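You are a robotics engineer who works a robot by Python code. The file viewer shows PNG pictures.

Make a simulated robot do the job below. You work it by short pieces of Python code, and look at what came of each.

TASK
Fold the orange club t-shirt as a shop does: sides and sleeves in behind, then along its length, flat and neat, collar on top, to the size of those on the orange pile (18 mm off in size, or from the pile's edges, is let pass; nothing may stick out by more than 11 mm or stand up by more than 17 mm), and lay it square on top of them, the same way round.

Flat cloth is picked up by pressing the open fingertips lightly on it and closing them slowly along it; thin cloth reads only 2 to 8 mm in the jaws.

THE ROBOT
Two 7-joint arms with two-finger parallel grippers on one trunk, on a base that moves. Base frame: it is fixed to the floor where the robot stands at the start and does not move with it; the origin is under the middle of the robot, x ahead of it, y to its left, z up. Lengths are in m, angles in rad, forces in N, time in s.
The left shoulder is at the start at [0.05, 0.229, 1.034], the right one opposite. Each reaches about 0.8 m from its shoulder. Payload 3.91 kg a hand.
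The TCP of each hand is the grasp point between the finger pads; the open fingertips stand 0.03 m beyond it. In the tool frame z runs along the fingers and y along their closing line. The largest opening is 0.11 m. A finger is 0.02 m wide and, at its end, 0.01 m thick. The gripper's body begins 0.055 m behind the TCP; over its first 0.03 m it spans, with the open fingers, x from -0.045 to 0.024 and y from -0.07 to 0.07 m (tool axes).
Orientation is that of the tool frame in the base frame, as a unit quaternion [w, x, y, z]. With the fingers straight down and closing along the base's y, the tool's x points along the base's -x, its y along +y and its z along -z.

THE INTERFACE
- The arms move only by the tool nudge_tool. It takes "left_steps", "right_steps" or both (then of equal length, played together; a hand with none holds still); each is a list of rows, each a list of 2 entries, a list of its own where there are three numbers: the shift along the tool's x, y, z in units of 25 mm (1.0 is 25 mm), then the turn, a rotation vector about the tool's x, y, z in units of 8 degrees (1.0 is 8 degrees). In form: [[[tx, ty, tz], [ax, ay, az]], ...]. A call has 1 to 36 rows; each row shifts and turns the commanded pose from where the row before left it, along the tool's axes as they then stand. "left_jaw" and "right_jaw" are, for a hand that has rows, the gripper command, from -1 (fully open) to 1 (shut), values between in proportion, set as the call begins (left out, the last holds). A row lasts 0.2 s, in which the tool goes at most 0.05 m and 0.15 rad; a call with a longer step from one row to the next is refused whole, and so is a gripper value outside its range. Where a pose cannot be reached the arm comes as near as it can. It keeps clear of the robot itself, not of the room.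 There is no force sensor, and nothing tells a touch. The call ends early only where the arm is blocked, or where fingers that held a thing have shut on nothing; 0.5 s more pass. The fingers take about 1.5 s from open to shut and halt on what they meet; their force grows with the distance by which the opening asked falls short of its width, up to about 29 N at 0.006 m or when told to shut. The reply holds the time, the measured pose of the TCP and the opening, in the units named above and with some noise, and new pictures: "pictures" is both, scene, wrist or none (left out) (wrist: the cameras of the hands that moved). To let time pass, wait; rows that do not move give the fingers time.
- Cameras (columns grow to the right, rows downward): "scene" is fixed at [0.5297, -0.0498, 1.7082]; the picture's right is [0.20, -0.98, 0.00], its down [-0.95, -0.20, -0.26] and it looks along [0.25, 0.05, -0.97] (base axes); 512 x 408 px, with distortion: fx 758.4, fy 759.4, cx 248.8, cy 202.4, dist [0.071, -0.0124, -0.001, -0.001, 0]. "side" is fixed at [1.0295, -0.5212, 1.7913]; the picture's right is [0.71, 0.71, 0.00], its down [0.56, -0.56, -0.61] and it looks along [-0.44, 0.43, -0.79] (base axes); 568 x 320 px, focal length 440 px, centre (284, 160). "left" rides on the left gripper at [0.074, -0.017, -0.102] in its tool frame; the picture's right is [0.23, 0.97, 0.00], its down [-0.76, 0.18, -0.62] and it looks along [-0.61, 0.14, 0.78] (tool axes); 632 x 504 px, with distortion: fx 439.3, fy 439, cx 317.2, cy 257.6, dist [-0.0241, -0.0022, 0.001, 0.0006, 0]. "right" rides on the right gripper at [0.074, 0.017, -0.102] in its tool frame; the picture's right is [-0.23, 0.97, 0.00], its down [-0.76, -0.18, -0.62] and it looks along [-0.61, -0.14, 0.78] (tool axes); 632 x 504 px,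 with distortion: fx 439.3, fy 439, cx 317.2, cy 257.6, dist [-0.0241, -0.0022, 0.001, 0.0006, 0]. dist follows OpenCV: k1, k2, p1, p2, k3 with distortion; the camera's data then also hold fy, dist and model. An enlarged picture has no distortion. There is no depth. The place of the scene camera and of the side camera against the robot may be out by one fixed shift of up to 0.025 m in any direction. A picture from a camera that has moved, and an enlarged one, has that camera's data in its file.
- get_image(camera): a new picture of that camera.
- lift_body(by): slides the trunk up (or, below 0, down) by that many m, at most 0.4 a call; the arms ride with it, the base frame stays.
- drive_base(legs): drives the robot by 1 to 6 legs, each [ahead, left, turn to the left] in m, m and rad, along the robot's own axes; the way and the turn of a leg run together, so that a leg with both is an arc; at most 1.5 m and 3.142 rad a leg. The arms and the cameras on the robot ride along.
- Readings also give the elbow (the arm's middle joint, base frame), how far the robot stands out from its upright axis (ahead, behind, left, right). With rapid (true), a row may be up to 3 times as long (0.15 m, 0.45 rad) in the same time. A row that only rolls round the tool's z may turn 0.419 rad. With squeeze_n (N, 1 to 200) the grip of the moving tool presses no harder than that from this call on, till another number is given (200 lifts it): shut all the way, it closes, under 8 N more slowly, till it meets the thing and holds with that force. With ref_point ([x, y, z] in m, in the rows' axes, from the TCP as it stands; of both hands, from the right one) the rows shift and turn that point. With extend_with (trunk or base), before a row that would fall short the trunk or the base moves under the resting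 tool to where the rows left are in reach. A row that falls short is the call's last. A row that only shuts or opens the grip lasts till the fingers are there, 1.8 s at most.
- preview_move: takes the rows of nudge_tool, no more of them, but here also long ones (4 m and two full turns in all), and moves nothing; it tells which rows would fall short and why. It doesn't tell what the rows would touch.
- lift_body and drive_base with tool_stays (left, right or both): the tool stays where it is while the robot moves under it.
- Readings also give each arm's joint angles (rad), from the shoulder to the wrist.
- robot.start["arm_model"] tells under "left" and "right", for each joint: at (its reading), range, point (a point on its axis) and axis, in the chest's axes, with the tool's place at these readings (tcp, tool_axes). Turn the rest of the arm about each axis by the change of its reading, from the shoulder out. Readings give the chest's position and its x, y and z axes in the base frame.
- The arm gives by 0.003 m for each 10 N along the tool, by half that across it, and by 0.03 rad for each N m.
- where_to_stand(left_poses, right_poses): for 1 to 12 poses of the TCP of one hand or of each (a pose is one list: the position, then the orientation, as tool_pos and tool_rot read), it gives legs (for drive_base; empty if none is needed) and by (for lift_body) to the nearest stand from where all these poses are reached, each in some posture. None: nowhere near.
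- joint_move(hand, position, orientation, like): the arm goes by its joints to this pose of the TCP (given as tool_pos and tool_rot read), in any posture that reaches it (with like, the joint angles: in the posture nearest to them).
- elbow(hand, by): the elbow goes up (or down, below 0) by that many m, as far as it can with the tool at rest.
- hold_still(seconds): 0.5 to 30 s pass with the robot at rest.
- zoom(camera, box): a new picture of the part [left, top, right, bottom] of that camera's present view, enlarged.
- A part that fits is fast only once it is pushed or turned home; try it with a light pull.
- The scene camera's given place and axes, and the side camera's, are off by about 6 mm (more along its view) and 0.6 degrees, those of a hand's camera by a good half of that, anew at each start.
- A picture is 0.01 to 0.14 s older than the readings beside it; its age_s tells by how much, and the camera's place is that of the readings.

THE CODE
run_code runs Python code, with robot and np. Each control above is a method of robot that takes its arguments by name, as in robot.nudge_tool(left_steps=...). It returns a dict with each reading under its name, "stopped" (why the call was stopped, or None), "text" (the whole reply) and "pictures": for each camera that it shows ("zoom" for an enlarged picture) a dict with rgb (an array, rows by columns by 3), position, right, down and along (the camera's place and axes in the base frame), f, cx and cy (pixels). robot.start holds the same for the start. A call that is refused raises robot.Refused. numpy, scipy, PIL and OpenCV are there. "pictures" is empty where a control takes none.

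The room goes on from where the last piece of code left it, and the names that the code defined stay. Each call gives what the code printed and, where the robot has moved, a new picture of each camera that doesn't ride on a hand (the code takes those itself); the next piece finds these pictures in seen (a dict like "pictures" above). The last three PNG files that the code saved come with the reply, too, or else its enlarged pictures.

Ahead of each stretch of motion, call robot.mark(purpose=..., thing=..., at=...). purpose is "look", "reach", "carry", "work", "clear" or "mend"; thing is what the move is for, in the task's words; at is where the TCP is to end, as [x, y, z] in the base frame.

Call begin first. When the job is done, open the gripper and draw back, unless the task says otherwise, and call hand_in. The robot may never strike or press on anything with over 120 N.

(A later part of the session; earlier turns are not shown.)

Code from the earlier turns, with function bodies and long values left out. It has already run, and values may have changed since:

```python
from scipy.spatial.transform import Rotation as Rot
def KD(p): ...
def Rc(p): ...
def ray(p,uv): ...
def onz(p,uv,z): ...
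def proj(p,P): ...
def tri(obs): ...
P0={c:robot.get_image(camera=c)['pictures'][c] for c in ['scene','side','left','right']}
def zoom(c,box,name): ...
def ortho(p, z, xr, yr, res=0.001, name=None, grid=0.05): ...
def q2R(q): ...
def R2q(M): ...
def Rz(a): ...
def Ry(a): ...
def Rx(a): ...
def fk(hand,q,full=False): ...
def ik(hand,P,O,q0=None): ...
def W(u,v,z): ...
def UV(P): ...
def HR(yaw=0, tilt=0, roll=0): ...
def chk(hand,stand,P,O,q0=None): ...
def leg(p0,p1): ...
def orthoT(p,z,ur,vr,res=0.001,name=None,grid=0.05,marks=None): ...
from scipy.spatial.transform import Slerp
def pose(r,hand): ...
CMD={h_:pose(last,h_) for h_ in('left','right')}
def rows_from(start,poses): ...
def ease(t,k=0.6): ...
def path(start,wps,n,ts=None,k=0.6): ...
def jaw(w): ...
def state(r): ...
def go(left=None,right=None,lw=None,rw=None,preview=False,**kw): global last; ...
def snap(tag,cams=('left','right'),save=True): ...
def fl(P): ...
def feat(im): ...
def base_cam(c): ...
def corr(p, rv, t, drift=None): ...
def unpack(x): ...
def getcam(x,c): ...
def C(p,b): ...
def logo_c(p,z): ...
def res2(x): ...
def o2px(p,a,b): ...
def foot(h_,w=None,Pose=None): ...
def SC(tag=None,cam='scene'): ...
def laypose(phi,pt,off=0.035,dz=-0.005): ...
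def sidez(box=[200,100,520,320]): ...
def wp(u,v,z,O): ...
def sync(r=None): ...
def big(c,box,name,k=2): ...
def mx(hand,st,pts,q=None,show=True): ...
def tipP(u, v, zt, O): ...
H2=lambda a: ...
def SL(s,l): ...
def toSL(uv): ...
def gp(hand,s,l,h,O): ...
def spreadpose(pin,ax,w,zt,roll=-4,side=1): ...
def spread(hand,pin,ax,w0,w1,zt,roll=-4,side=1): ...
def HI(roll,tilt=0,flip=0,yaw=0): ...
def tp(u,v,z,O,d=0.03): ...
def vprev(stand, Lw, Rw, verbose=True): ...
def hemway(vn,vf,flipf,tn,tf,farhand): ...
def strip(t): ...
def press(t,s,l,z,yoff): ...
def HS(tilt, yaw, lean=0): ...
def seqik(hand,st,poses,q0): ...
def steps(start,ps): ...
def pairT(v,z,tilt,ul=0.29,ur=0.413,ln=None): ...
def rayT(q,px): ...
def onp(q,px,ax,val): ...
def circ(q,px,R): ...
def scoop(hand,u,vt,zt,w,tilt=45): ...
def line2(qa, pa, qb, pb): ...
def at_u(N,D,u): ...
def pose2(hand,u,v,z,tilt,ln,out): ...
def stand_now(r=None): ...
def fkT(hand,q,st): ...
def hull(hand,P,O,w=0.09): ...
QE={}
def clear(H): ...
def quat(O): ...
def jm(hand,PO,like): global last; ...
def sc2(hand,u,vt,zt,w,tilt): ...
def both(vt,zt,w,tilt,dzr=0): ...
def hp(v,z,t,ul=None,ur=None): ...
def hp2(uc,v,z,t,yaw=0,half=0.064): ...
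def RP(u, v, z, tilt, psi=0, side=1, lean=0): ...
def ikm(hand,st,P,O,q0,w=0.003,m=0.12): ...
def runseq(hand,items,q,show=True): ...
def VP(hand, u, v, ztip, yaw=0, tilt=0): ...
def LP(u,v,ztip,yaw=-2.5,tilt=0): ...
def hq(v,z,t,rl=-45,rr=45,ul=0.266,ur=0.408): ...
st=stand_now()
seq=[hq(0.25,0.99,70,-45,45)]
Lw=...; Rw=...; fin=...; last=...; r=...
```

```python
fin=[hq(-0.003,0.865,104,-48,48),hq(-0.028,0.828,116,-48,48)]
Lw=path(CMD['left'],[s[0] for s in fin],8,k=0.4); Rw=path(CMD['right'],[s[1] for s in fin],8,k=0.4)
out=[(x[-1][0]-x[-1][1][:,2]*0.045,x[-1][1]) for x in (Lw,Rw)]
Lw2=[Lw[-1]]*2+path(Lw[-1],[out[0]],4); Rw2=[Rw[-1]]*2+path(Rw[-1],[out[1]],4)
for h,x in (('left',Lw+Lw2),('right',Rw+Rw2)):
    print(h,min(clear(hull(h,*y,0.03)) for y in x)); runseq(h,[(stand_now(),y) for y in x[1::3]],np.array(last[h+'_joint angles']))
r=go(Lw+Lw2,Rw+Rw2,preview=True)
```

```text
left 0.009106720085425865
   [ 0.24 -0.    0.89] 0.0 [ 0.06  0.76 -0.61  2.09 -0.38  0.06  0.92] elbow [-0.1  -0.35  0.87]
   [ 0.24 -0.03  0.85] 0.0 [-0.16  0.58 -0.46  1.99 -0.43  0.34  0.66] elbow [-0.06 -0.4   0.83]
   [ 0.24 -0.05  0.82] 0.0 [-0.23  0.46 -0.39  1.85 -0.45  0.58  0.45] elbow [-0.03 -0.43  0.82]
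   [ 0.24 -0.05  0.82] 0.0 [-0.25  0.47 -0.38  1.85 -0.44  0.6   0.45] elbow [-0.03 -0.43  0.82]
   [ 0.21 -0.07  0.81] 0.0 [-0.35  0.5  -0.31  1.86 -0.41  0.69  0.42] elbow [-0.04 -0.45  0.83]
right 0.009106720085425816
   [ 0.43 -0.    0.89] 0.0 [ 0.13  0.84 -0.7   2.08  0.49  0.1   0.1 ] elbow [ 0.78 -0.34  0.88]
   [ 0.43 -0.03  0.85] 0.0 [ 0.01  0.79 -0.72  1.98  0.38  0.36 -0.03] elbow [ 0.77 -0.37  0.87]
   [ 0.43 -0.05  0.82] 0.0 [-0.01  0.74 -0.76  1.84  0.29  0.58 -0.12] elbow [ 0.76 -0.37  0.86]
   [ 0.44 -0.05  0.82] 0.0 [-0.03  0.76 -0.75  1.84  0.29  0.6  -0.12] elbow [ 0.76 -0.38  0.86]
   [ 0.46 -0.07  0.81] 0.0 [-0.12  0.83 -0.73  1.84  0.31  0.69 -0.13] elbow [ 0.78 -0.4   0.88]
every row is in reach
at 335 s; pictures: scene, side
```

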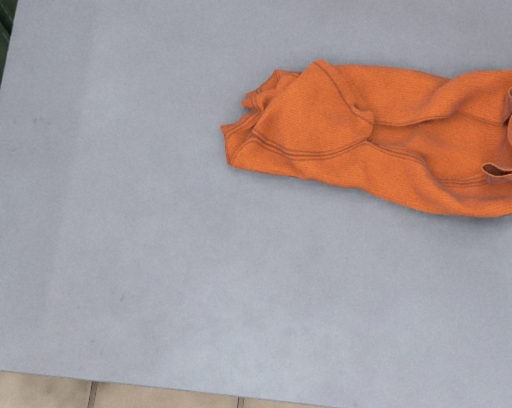

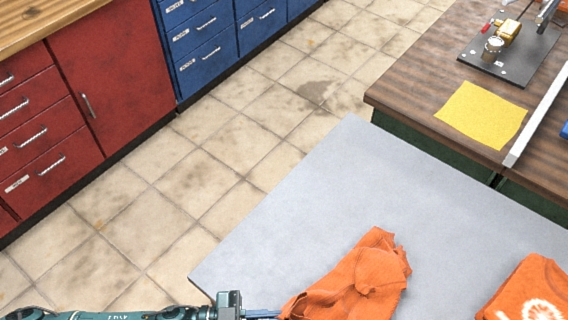

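```python
r=go(Lw,Rw)
if r['stopped'] is None:
    go(Lw2,Rw2,lw=0.03,rw=0.03); snap('n42'); z1=big('scene',[180,0,512,260],'z1.png',k=2)
```

```text
left uvz [ 0.2424 -0.0495  0.8206] err mm [-1.3 -3.5  1.4] rot 0.4 w 0.0049 q [-0.26  0.42 -0.34  1.87 -0.56  0.6   0.55]
right uvz [ 0.4279 -0.0487  0.8187] err mm [-2.4 -2.6 -0.5] rot 0.6 w 0.0035 q [-0.03  0.73 -0.75  1.84  0.27  0.58 -0.11]
t 336.7 stopped None chest [ 0.3315 -0.4316  1.0967]
["left joints allow a turn about the tool's z of: [2.793, -3.665]", "right joints allow a turn about the tool's z of: [3.665, -3.84]"]
left uvz [ 0.2094 -0.0763  0.808 ] err mm [-0.8 -3.2  2. ] rot 0.3 w 0.03 q [-0.38  0.46 -0.25  1.87 -0.51  0.71  0.5 ]
right uvz [ 0.4611 -0.0745  0.8057] err mm [-2.6 -1.4 -0.3] rot 0.5 w 0.0306 q [-0.13  0.81 -0.71  1.85  0.29  0.69 -0.12]
t 339.1 stopped None chest [ 0.3315 -0.4317  1.0967]
["left joints allow a turn about the tool's z of: [2.793, -3.491]", "right joints allow a turn about the tool's z of: [3.665, -3.84]"]
at 341 s; pictures: scene, side, left.png, right.png, z1.png
```

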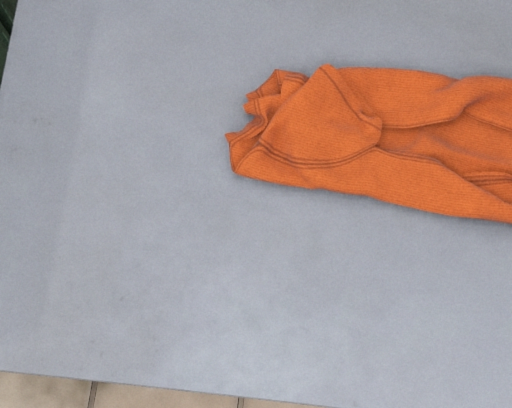

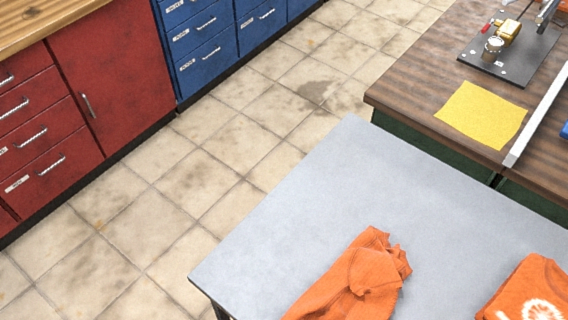

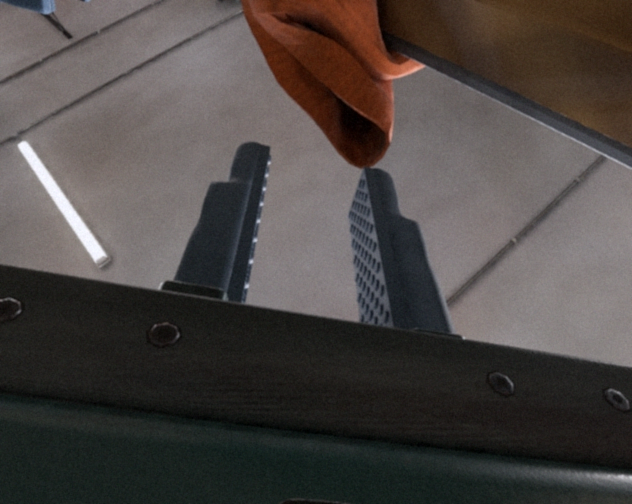

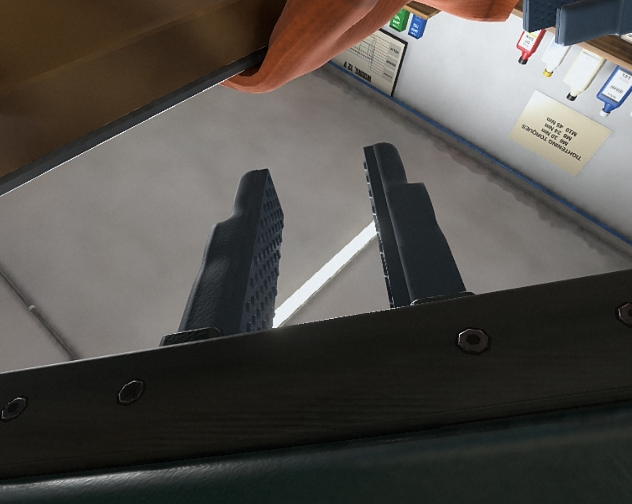

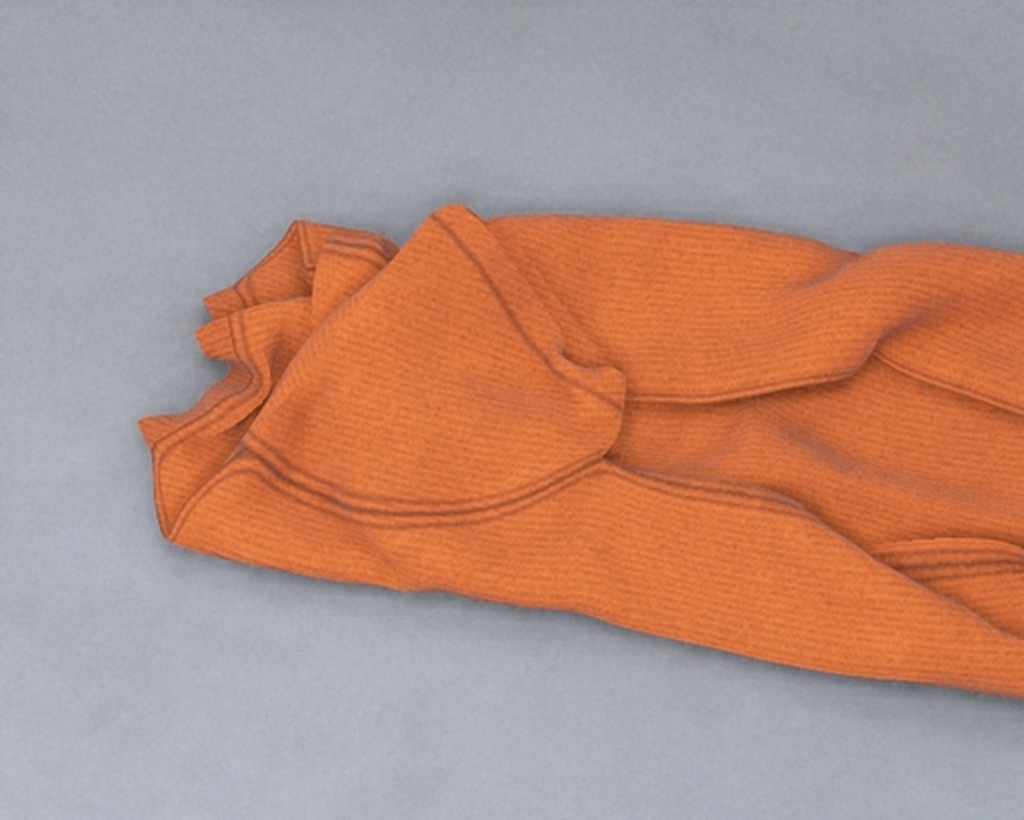

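```python
st=stand_now()
def jcheck(hand,PO,g,n=11,w=0.03):
    qa=np.array(last[hand+'_joint angles']); qb,e=ikm(hand,st,*PO,np.array(g)); print(hand,qb.round(2),round(e,4))
    for t in np.linspace(0,1,n):
        P,O,pts=fkT(hand,qa+(qb-qa)*t,st); H=hull(hand,P,O,w)
        print('  ',UV(P+O[:,2]*0.03).round(3),'u',H[:,0].min().round(3),H[:,0].max().round(3),'clear',clear(H).round(3))
    return qb
Le=VP('left',0.19,0.02,0.95); Re=VP('right',0.48,0.02,0.95)
QE['left']=jcheck('left',Le,[1.6,0.55,-1.5,1.8,1.6,-1.55,-0.3]); QE['right']=jcheck('right',Re,[1.6,0.55,-1.5,1.8,1.6,-1.55,-0.3])
```

```text
left [ 1.68  0.66 -1.48  1.78  1.69 -1.71 -0.44] 0.0
   [ 0.231 -0.058  0.817] u 0.099 0.248 clear 0.027
   [0.239 0.013 0.85 ] u 0.11 0.258 clear 0.007
   [0.254 0.07  0.874] u 0.128 0.274 clear 0.0
   [0.277 0.111 0.889] u 0.149 0.297 clear 0.0
   [0.302 0.136 0.896] u 0.171 0.322 clear 0.0
   [0.323 0.144 0.896] u 0.191 0.342 clear 0.03
   [0.33  0.137 0.892] u 0.203 0.349 clear 0.063
   [0.319 0.119 0.89 ] u 0.183 0.336 clear 0.071
   [0.289 0.092 0.895] u 0.155 0.309 clear 0.08
   [0.244 0.059 0.914] u 0.125 0.276 clear 0.103
   [0.19 0.02 0.95] u 0.096 0.235 clear 0.145
right [ 1.68  0.66 -1.48  1.77  1.69 -1.71 -0.46] 0.0
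   [ 0.439 -0.057  0.815] u 0.422 0.571 clear 0.025
   [0.426 0.001 0.811] u 0.408 0.559 clear 0.0
   [0.411 0.046 0.81 ] u 0.393 0.546 clear 0.0
   [0.397 0.079 0.811] u 0.378 0.531 clear 0.0
   [0.384 0.099 0.815] u 0.366 0.516 clear 0.0
   [0.377 0.106 0.822] u 0.359 0.511 clear 0.0
   [0.378 0.103 0.833] u 0.361 0.518 clear 0.015
   [0.389 0.091 0.85 ] u 0.374 0.53 clear 0.034
   [0.41  0.072 0.874] u 0.391 0.544 clear 0.061
   [0.442 0.048 0.907] u 0.411 0.56 clear 0.097
   [0.48 0.02 0.95] u 0.435 0.574 clear 0.145
at 341 s; pictures: none, as the robot has not moved
```

```python
up=hq(-0.06,0.97,104,-48,48,0.195,0.485)
Lw=path(CMD['left'],[up[0]],7); Rw=path(CMD['right'],[up[1]],7)
print(steps(CMD['left'],Lw))
sv=dict(last); 
for h,x in (('left',Lw),('right',Rw)):
    q,e=runseq(h,[(st,y) for y in x],np.array(last[h+'_joint angles']),False); print(h,e,q.round(2),min(clear(hull(h,*y,0.03)) for y in x)); sv[h+'_joint angles']=q
keep=last; last=sv
QE['left']=jcheck('left',Le,[1.6,0.55,-1.5,1.8,1.6,-1.55,-0.3],7); QE['right']=jcheck('right',Re,[1.6,0.55,-1.5,1.8,1.6,-1.55,-0.3],7)
last=keep
go(Lw,Rw,preview=True);
```

```text
(np.float64(0.0312), 0.04)
left 0.00827125820817565 [-0.45  0.93 -0.05  2.39 -0.34  0.22  0.95] 0.031440398510190024
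right 0.0019064142424476446 [-0.47  1.21 -0.12  2.39  0.71  0.31  0.01] 0.031440398510189975
left [ 1.68  0.66 -1.48  1.78  1.69 -1.71 -0.44] 0.0
   [ 0.193 -0.055  0.966] u 0.06 0.21 clear 0.125
   [0.185 0.028 0.961] u 0.06 0.206 clear 0.077
   [0.209 0.083 0.938] u 0.084 0.231 clear 0.058
   [0.247 0.103 0.911] u 0.12 0.269 clear 0.071
   [0.266 0.09  0.894] u 0.144 0.288 clear 0.078
   [0.245 0.059 0.902] u 0.122 0.277 clear 0.089
   [0.19 0.02 0.95] u 0.096 0.235 clear 0.145
right [ 1.68  0.66 -1.48  1.77  1.69 -1.71 -0.46] 0.0
   [ 0.485 -0.059  0.969] u 0.469 0.618 clear 0.131
   [0.486 0.001 0.926] u 0.467 0.618 clear 0.093
   [0.461 0.037 0.893] u 0.442 0.595 clear 0.069
   [0.428 0.049 0.876] u 0.41 0.558 clear 0.06
   [0.411 0.043 0.875] u 0.396 0.554 clear 0.061
   [0.429 0.031 0.895] u 0.41 0.562 clear 0.085
   [0.48 0.02 0.95] u 0.435 0.574 clear 0.145
every row is in reach
at 341 s; pictures: scene, side
```

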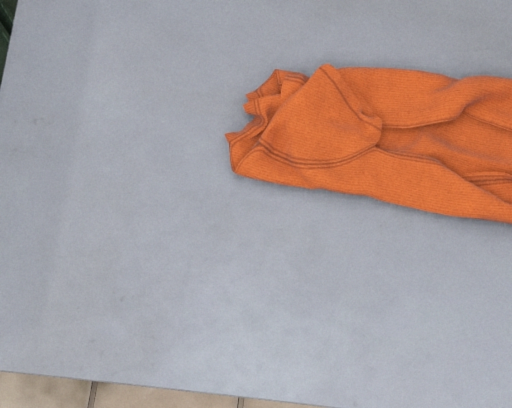

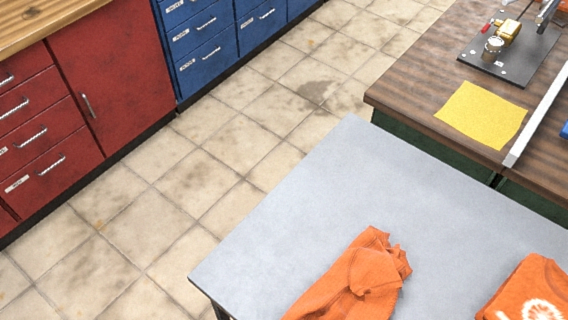

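```python
r=go(Lw,Rw)
if r['stopped'] is None:
    r=jm('left',Le,QE['left'])
    if r['stopped'] is None: r=jm('right',Re,QE['right'])
snap('n43'); p=SC('n43'); orthoT(p,0.808,(0.15,0.55),(0.0,0.48),0.0006,'o.png')
```

```text
left uvz [ 0.1719 -0.0822  0.9669] err mm [-0.8 -2.7  1.8] rot 0.5 w 0.03 q [-0.49  0.95 -0.02  2.44 -0.31  0.18  0.94]
right uvz [ 0.5051 -0.0816  0.9648] err mm [-2.2 -2.1 -0.3] rot 0.2 w 0.0306 q [-0.48  1.2  -0.11  2.41  0.71  0.3  -0.  ]
t 343.1 stopped None chest [ 0.3315 -0.4316  1.0966]
["left joints allow a turn about the tool's z of: [4.887, -3.491]", "right joints allow a turn about the tool's z of: [3.316, -4.887]"]
left uvz [0.1904 0.0203 0.9801] err mm [0.4 0.3 0.1] rot 0.4 w 0.03 q [ 1.65  0.66 -1.44  1.78  1.66 -1.74 -0.43]
right uvz [ 0.5052 -0.0814  0.9645] err mm [-2.1 -1.9 -0.6] rot 0.1 w 0.0306 q [-0.48  1.2  -0.11  2.41  0.71  0.3  -0.  ]
t 347.6 stopped None chest [ 0.3316 -0.4315  1.0963]
left uvz [0.1902 0.0203 0.9799] err mm [ 0.2  0.3 -0.1] rot 0.4 w 0.03 q [ 1.65  0.66 -1.44  1.78  1.66 -1.74 -0.43]
right uvz [0.4801 0.0202 0.9799] err mm [ 0.1  0.2 -0.1] rot 0.2 w 0.0306 q [ 1.65  0.66 -1.44  1.77  1.66 -1.74 -0.46]
t 352.0 stopped None chest [ 0.3314 -0.4316  1.0963]
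at 352 s; pictures: scene, side, left.png, right.png, o.png
```

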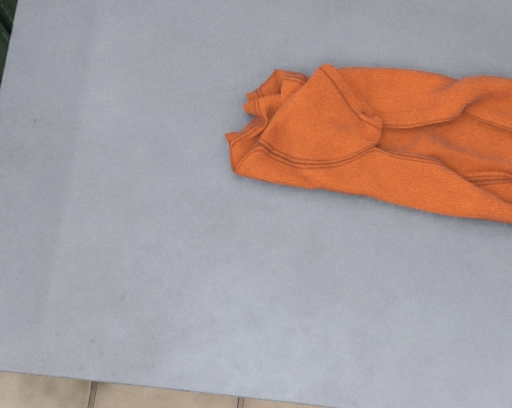

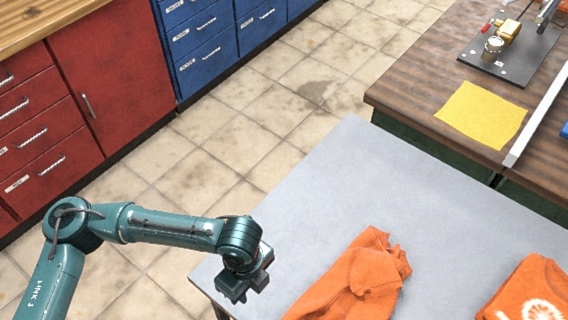

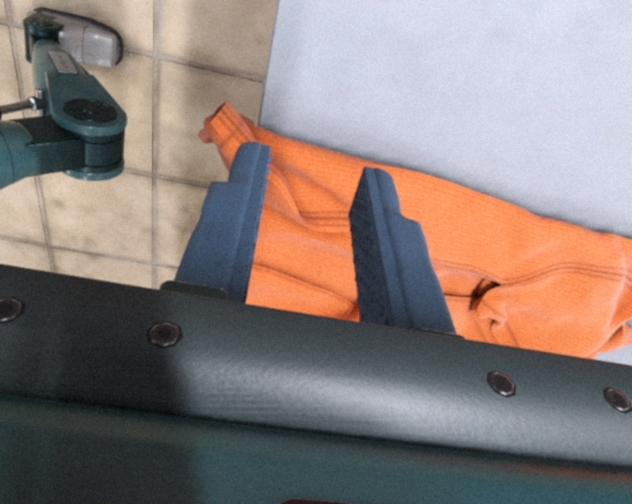

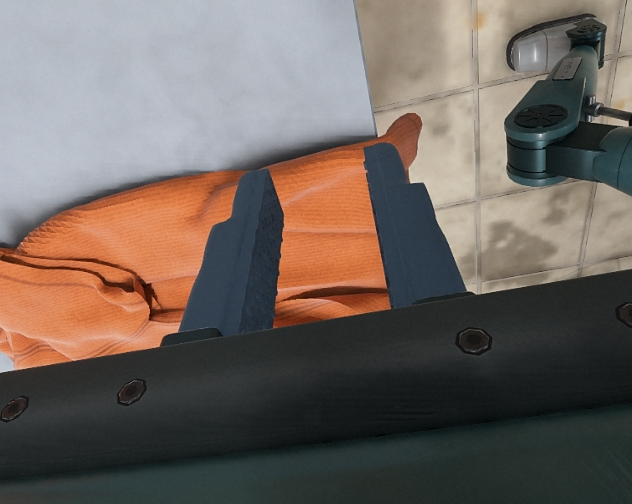

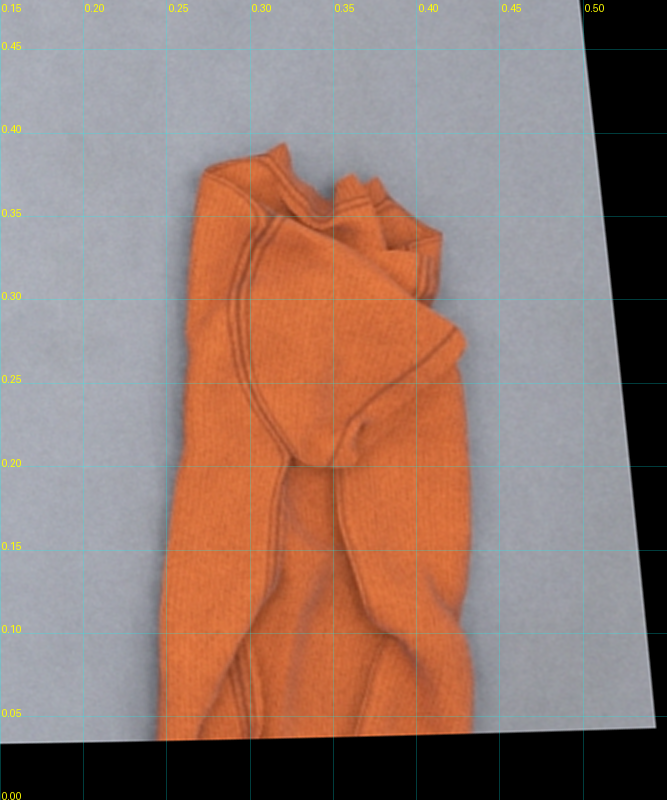

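```python
r=robot.drive_base(legs=[[0.238,-0.012,0]]); last=r; sync(); state(r)
snap('n44')
qa=C(P0['leftn44'],'left'); qb=C(P0['rightn44'],'right')
orthoT(qa,0.808,(0.22,0.46),(0.1,0.44),0.0005,'a.png',grid=0.02); orthoT(qb,0.808,(0.22,0.46),(0.1,0.44),0.0005,'b.png',grid=0.02)
```

```text
left uvz [0.2028 0.2528 0.9797] err mm [0. 0. 0.] rot 0.0 w 0.03 q [ 1.65  0.66 -1.44  1.78  1.66 -1.74 -0.43]
right uvz [0.4927 0.2533 0.9798] err mm [0. 0. 0.] rot 0.0 w 0.0306 q [ 1.65  0.66 -1.43  1.77  1.66 -1.74 -0.46]
t 354.0 stopped None chest [ 0.3448 -0.1988  1.0963]
at 354 s; pictures: scene, side, right.png, a.png, b.png
```

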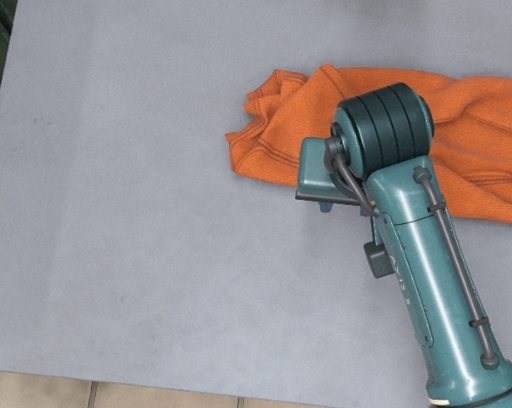

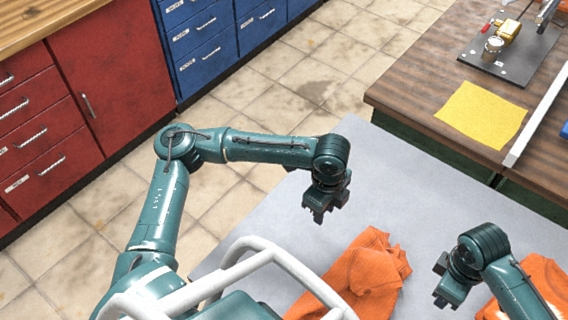

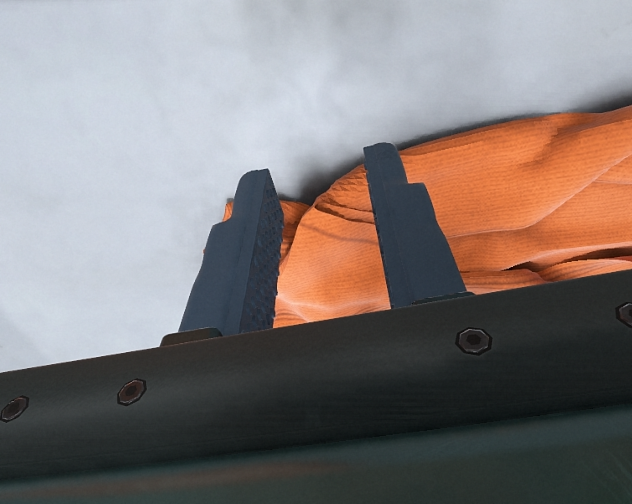

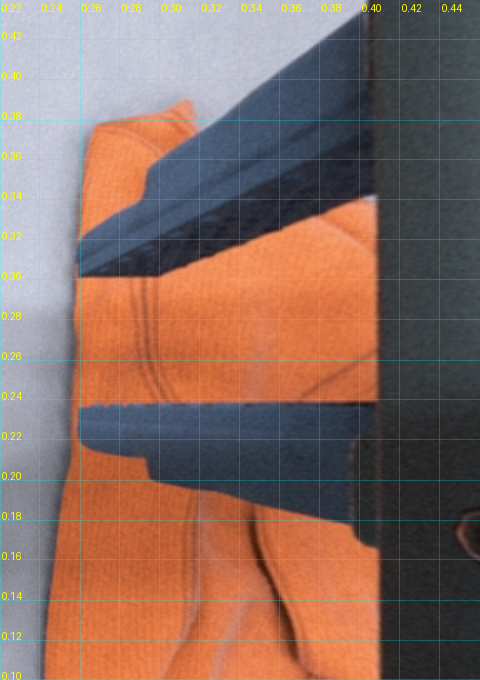

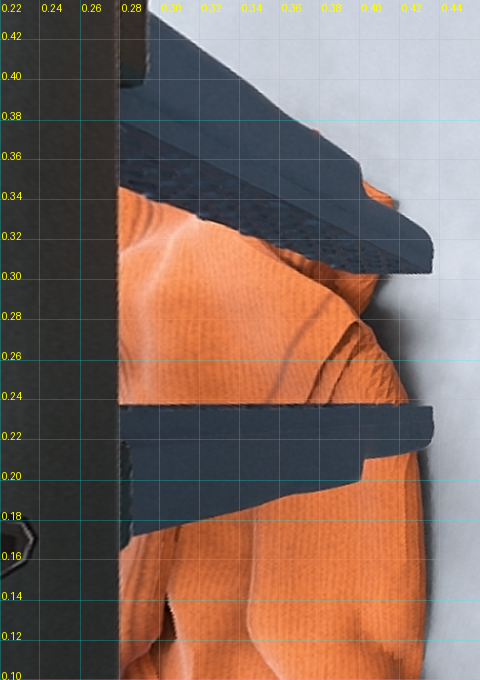

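```python
def PP(hand,u,v,z,tilt=14,lean=8,yaw=0):
    sg=1 if hand=='left' else -1
    return tp(u,v,z,Rz(yaw)@HS(tilt,270*sg,sg*lean))
Lw=path(CMD['left'],[PP('left',0.275,0.352,0.86),PP('left',0.288,0.364,0.8025)],11,ts=[0.6,1])
Rw=path(CMD['right'],[PP('right',0.41,0.335,0.865),PP('right',0.394,0.346,0.8055)],11,ts=[0.6,1])
print(steps(CMD['left'],Lw))
e1=(PP('left',0.262,0.44,0.8025,yaw=10),PP('right',0.421,0.442,0.8055,yaw=5))
r=go(Lw+[e1[0]],Rw+[e1[1]],preview=True)
if 'every row' in r['text']:
    go(Lw,Rw,lw=0.002,rw=0.002); snap('n45')
```

```text
(np.float64(0.0281), 0.057)
every row is in reach
left uvz [0.2841 0.3566 0.8325] err mm [ 0.2 -0.2  1.2] rot 0.2 w 0.0 q [ 1.39  0.41 -1.56  1.43  1.27 -1.25 -0.52]
right uvz [0.398  0.3393 0.8371] err mm [-0.2  0.5  2.8] rot 0.3 w 0.0 q [ 1.39  0.41 -1.56  1.5   1.25 -1.26 -0.47]
t 356.6 stopped None chest [ 0.3448 -0.1992  1.0964]
["left joints allow a turn about the tool's z of: [2.443, -3.665]", "right joints allow a turn about the tool's z of: [4.363, -2.443]"]
at 358 s; pictures: scene, side, left.png, right.png
```

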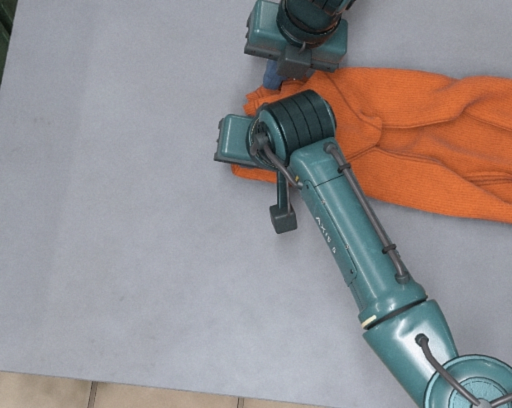

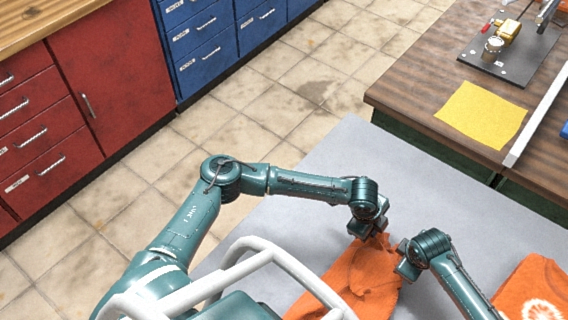

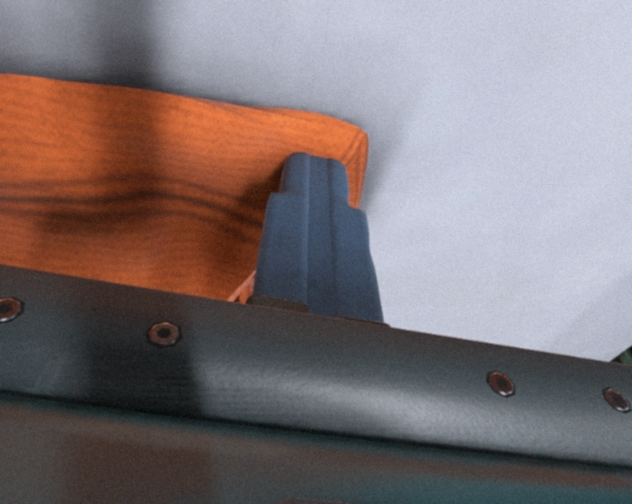

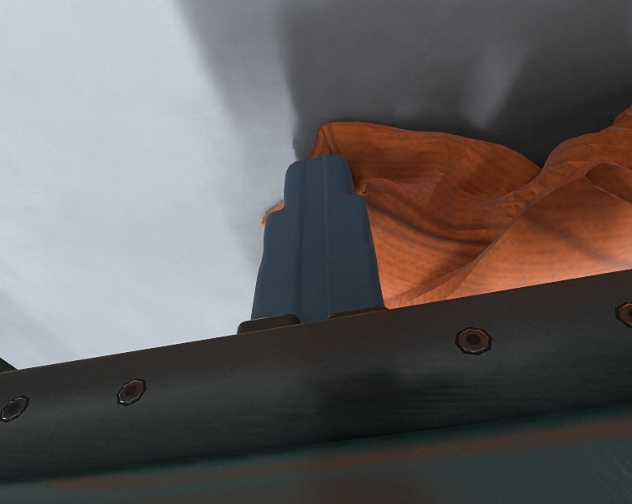

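```python
Lw=path(CMD['left'],[PP('left',0.268,0.368,0.802,yaw=7),PP('left',0.263,0.435,0.802,yaw=12)],12,ts=[0.42,1])
Rw=path(CMD['right'],[PP('right',0.417,0.376,0.8058,yaw=3),PP('right',0.421,0.445,0.8058,yaw=5)],12,ts=[0.42,1])
r=go(Lw,Rw,preview=True)
if 'every row' in r['text']:
    go(Lw,Rw); snap('n46'); z2=big('side',[300,180,460,320],'z2.png',k=2)
```

```text
every row is in reach
left uvz [0.2601 0.4265 0.8312] err mm [-0.3 -0.6  0.4] rot 0.3 w 0.0 q [ 1.38  0.29 -1.51  1.06  1.28 -1.24 -0.58]
right uvz [0.4251 0.4378 0.8375] err mm [-0.7 -0.4  2.9] rot 0.3 w 0.0 q [ 1.39  0.24 -1.48  0.94  1.37 -1.22 -0.98]
t 365.2 stopped None chest [ 0.3447 -0.1991  1.0962]
["left joints allow a turn about the tool's z of: [2.443, -3.665]", "right joints allow a turn about the tool's z of: [4.014, -1.92]"]
at 366 s; pictures: scene, side, left.png, right.png, z2.png
```

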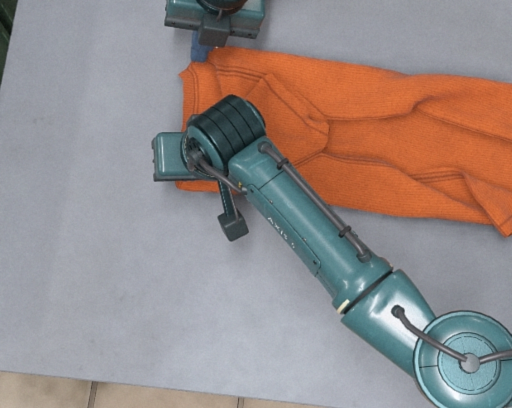

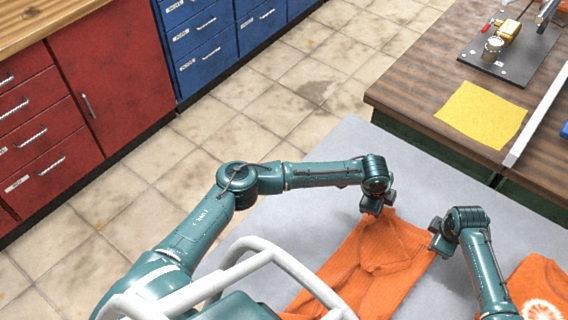

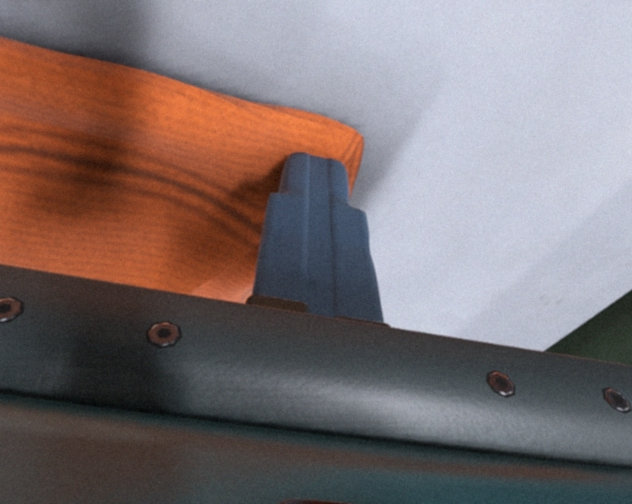

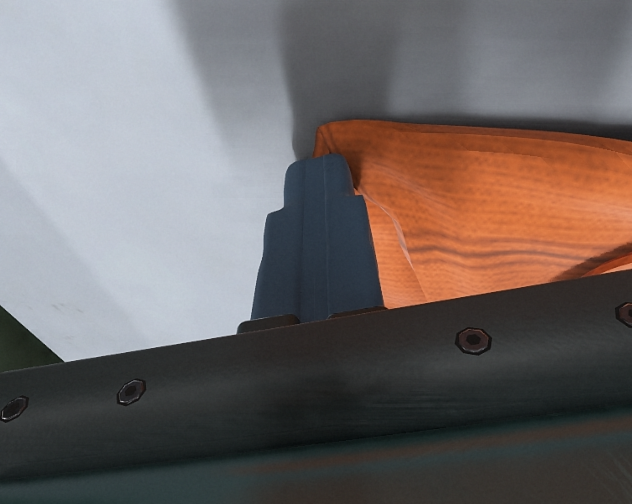

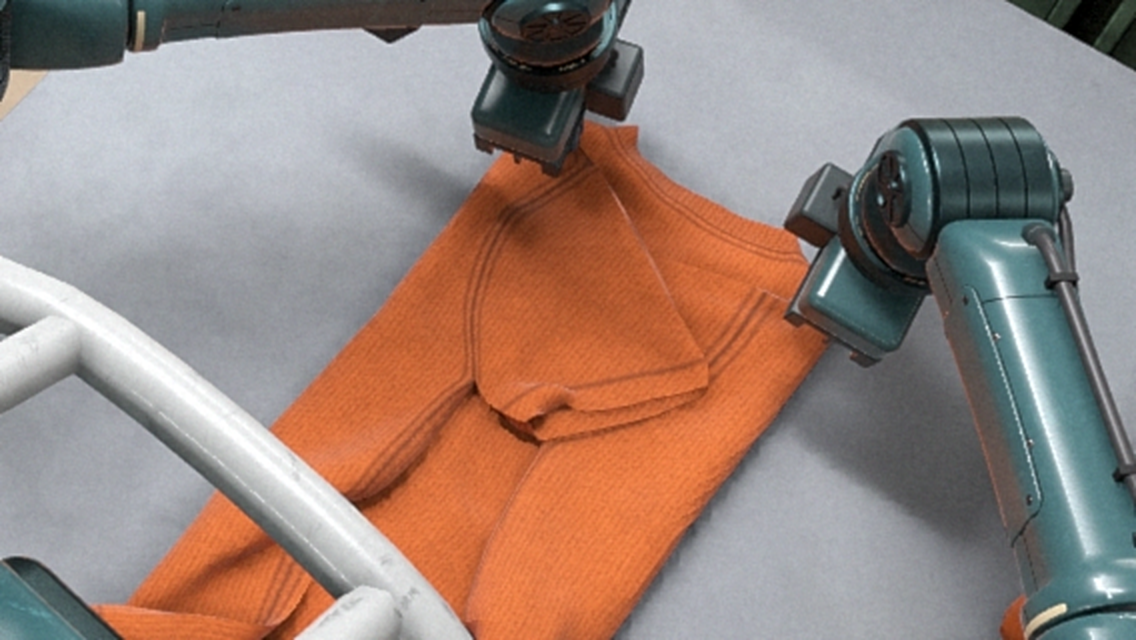

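```python
Lw=path(CMD['left'],[PP('left',0.261,0.43,0.845,yaw=12),VP('left',0.225,0.27,0.90,4,4),VP('left',0.21,0.10,0.91)],15,ts=[0.17,0.6,1])
Rw=path(CMD['right'],[PP('right',0.423,0.44,0.848,yaw=5),VP('right',0.45,0.27,0.90,2,4),VP('right',0.46,0.10,0.91)],15,ts=[0.17,0.6,1])
print(steps(CMD['left'],Lw))
r=go(Lw,Rw,preview=True)
if 'every row' in r['text']:
    go(Lw[:3],Rw[:3]) if False else None
    go(Lw,Rw); snap('n47'); p=SC('n47'); orthoT(p,0.808,(0.15,0.55),(0.0,0.5),0.0006,'o.png')
```

```text
(np.float64(0.0424), 0.052)
every row is in reach
left uvz [0.2097 0.1003 0.9402] err mm [-0.3  0.3  0.2] rot 0.2 w 0.0 q [ 1.57  0.79 -1.43  2.37  1.67 -1.67  0.02]
right uvz [0.4602 0.0998 0.9394] err mm [ 0.2 -0.2 -0.6] rot 0.2 w 0.0 q [ 1.58  0.7  -1.45  2.33  1.67 -1.66  0.06]
t 370.4 stopped None chest [ 0.3448 -0.1985  1.0964]
["left joints allow a turn about the tool's z of: [2.967, -2.967]", "right joints allow a turn about the tool's z of: [2.967, -2.967]"]
at 370 s; pictures: scene, side, left.png, right.png, o.png
```

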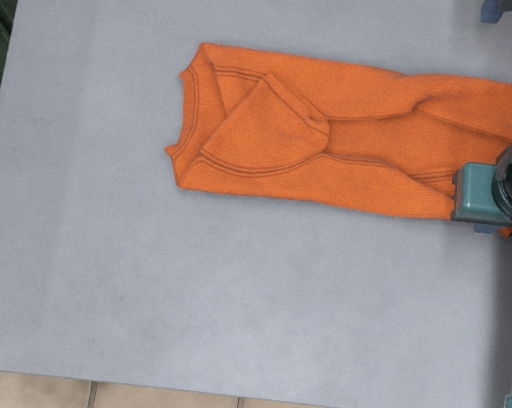

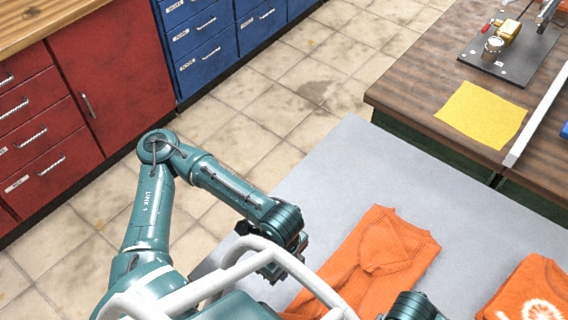

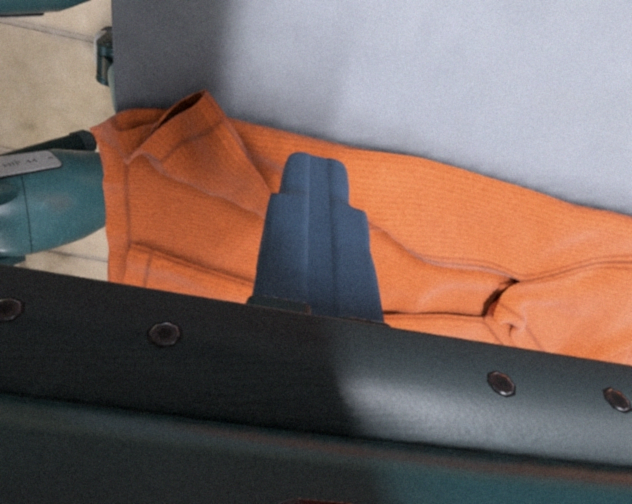

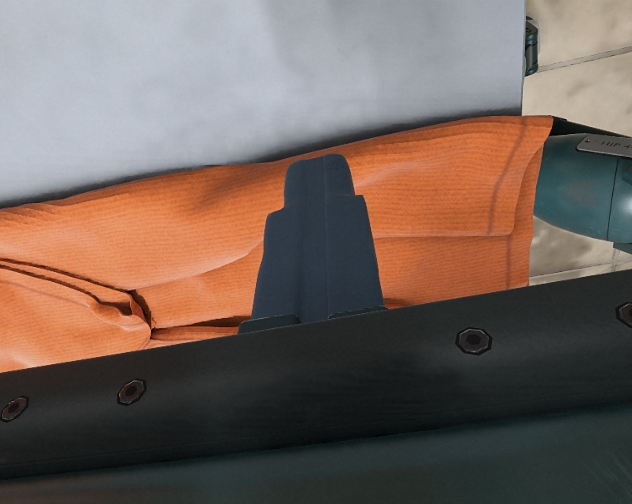

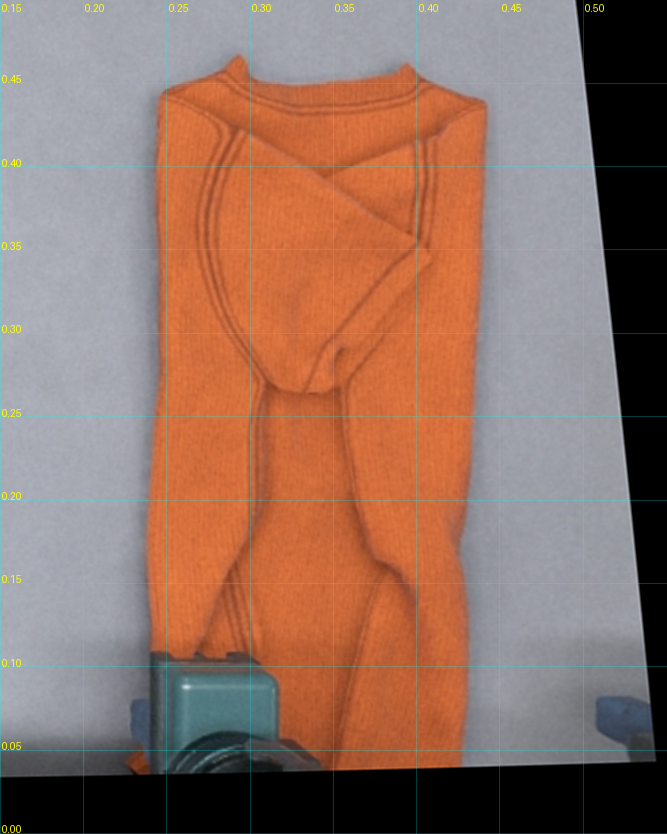

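```python
qa=C(P0['leftn47'],'left'); qb=C(P0['rightn47'],'right')
orthoT(qa,0.806,(0.2,0.44),(-0.05,0.26),0.0004,'a.png',grid=0.02); orthoT(qb,0.81,(0.24,0.48),(-0.05,0.26),0.0004,'b.png',grid=0.02)
z3=big('left',[70,60,330,300],'z3.png',k=2)
```

```text
at 370 s; pictures: a.png, b.png, z3.png
```

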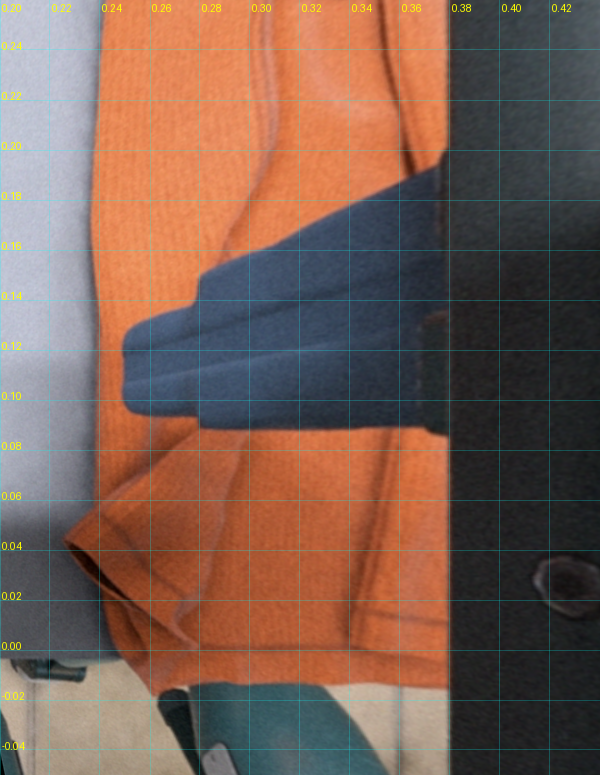

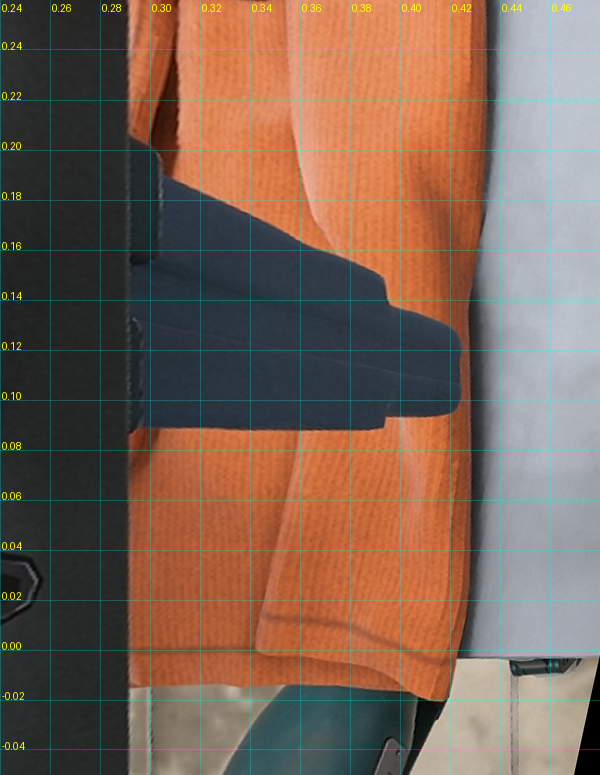

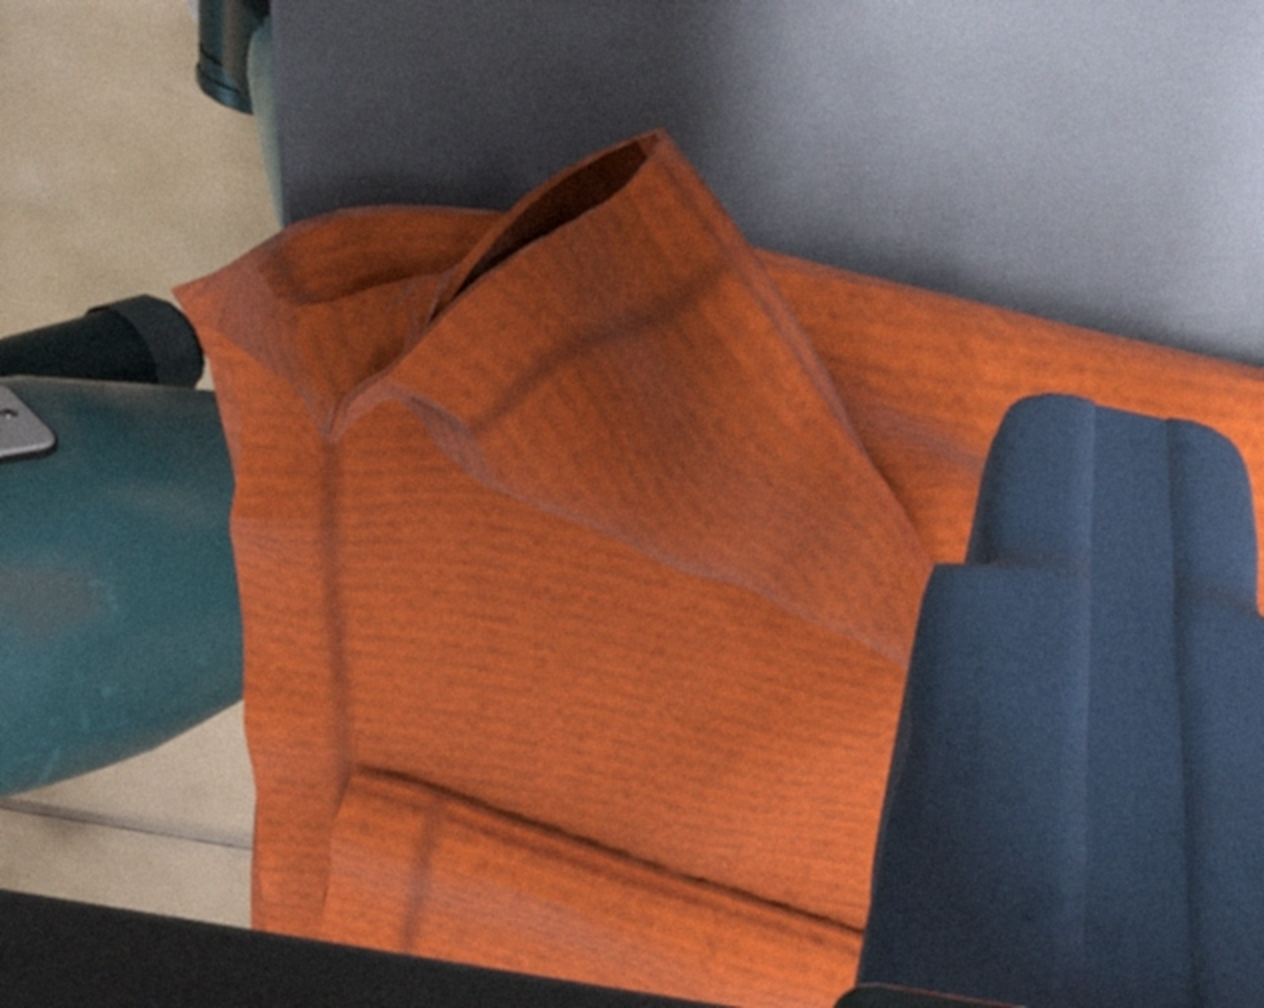

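```python
s=C(P0['scenen47'],'scene')
X,e=tri([(qa,(205.5,91)),(s,(505,237))]); print('ear tip',UV(X).round(4),e)
for px in [(660,130),(330,435),(400,385),(700,570),(900,660),(930,560),(175,290)]:
    print(px,onp(z3,(px[0]/2,px[1]/2),2,0.81).round(3),onp(z3,(px[0]/2,px[1]/2),2,0.825).round(3))
```

```text
ear tip [0.2236 0.0455 0.8141] [0.0008, 0.0008]
(660, 130) [0.223 0.045 0.81 ] [0.218 0.048 0.825]
(330, 435) [0.276 0.003 0.81 ] [0.267 0.008 0.825]
(400, 385) [0.266 0.013 0.81 ] [0.258 0.017 0.825]
(700, 570) [0.286 0.056 0.81 ] [0.277 0.057 0.825]
(900, 660) [0.295 0.087 0.81 ] [0.285 0.087 0.825]
(930, 560) [0.277 0.088 0.81 ] [0.268 0.088 0.825]
(175, 290) [ 0.259 -0.016  0.81 ] [ 0.251 -0.01   0.825]
at 370 s; pictures: none, as the robot has not moved
```

```python
def spat(u,v,z,w=0.05,yaw=-12,roll=-45):
    O=HR(yaw,0,roll); y=O[:,1]; y=y if y[2]>0 else -y
    return (W(u,v,z)+y*w/2-O[:,2]*0.03,O)
l0=CMD['left']
a=spat(0.198,0.05,0.83); 
Lw=path(l0,[(0.5*(l0[0]+a[0])+[0,0,0.005],Slerp([0,1],Rot.from_matrix([l0[1],a[1]]))(0.6).as_matrix()),a,spat(0.206,0.047,0.8085),spat(0.229,0.043,0.8075)],17,ts=[0.42,0.74,0.87,1],k=0.4)
print(steps(l0,Lw),hull('left',*Lw[-1],0.05)[:,2].min())
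S2=path(Lw[-1],[spat(0.243,0.04,0.824),spat(0.275,0.032,0.838),spat(0.31,0.024,0.832),spat(0.338,0.018,0.824)],12)
r=go(Lw+S2,None,preview=True)
if 'every row' in r['text']:
    go(Lw,None,lw=0.05); snap('n48',('left',))
```

```text
(np.float64(0.0129), 0.153) 0.8004289321881345
every row is in reach
Traceback (most recent call last):
  File "code179", line 11, in <module>
    go(Lw,None,lw=0.05); snap('n48',('left',))
    ~~^^^^^^^^^^^^^^^^^
  File "code11", line 35, in go
    r=robot.nudge_tool(**a,**kw); last=r; LOG.append(r)
Refused: row 7 steps farther than a row can; nothing moved
at 370 s; pictures: scene, side
```

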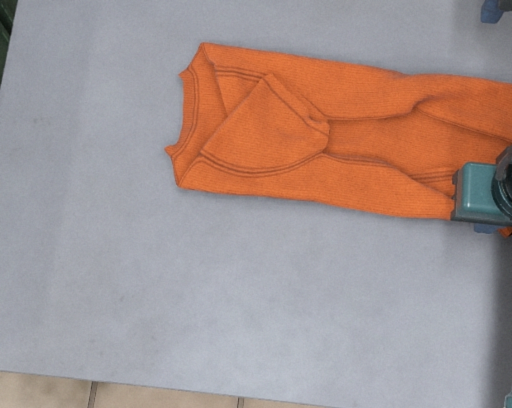

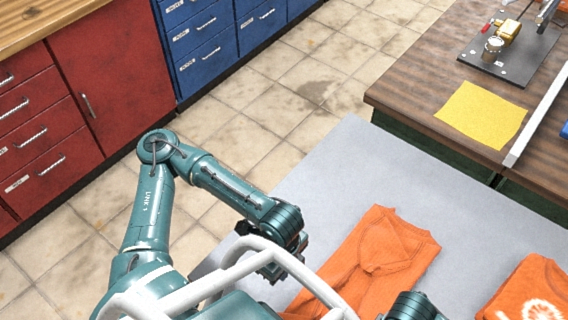

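```python
Lw=path(l0,[(0.5*(l0[0]+a[0])+[0,0,0.005],Slerp([0,1],Rot.from_matrix([l0[1],a[1]]))(0.57).as_matrix()),a,spat(0.206,0.047,0.8085),spat(0.229,0.043,0.8075)],19,ts=[0.42,0.76,0.88,1],k=0.4)
print(steps(l0,Lw)); assert steps(l0,Lw)[1]<0.149
go(Lw,None,lw=0.05); snap('n48',('left',))
```

```text
(np.float64(0.0126), 0.131)
left uvz [0.2262 0.0434 0.8462] err mm [ 0.7 -0.3 -0.2] rot 0.3 w 0.0504 q [ 1.07  1.28 -1.56  2.44  1.7  -0.77  0.71]
right uvz [0.4601 0.0997 0.9394] err mm [ 0.1 -0.3 -0.6] rot 0.3 w 0.0 q [ 1.58  0.7  -1.45  2.33  1.67 -1.66  0.06]
t 374.7 stopped None chest [ 0.3449 -0.1986  1.0953]
["left joints allow a turn about the tool's z of: [3.665, -2.269]"]
at 375 s; pictures: scene, side, left.png
```

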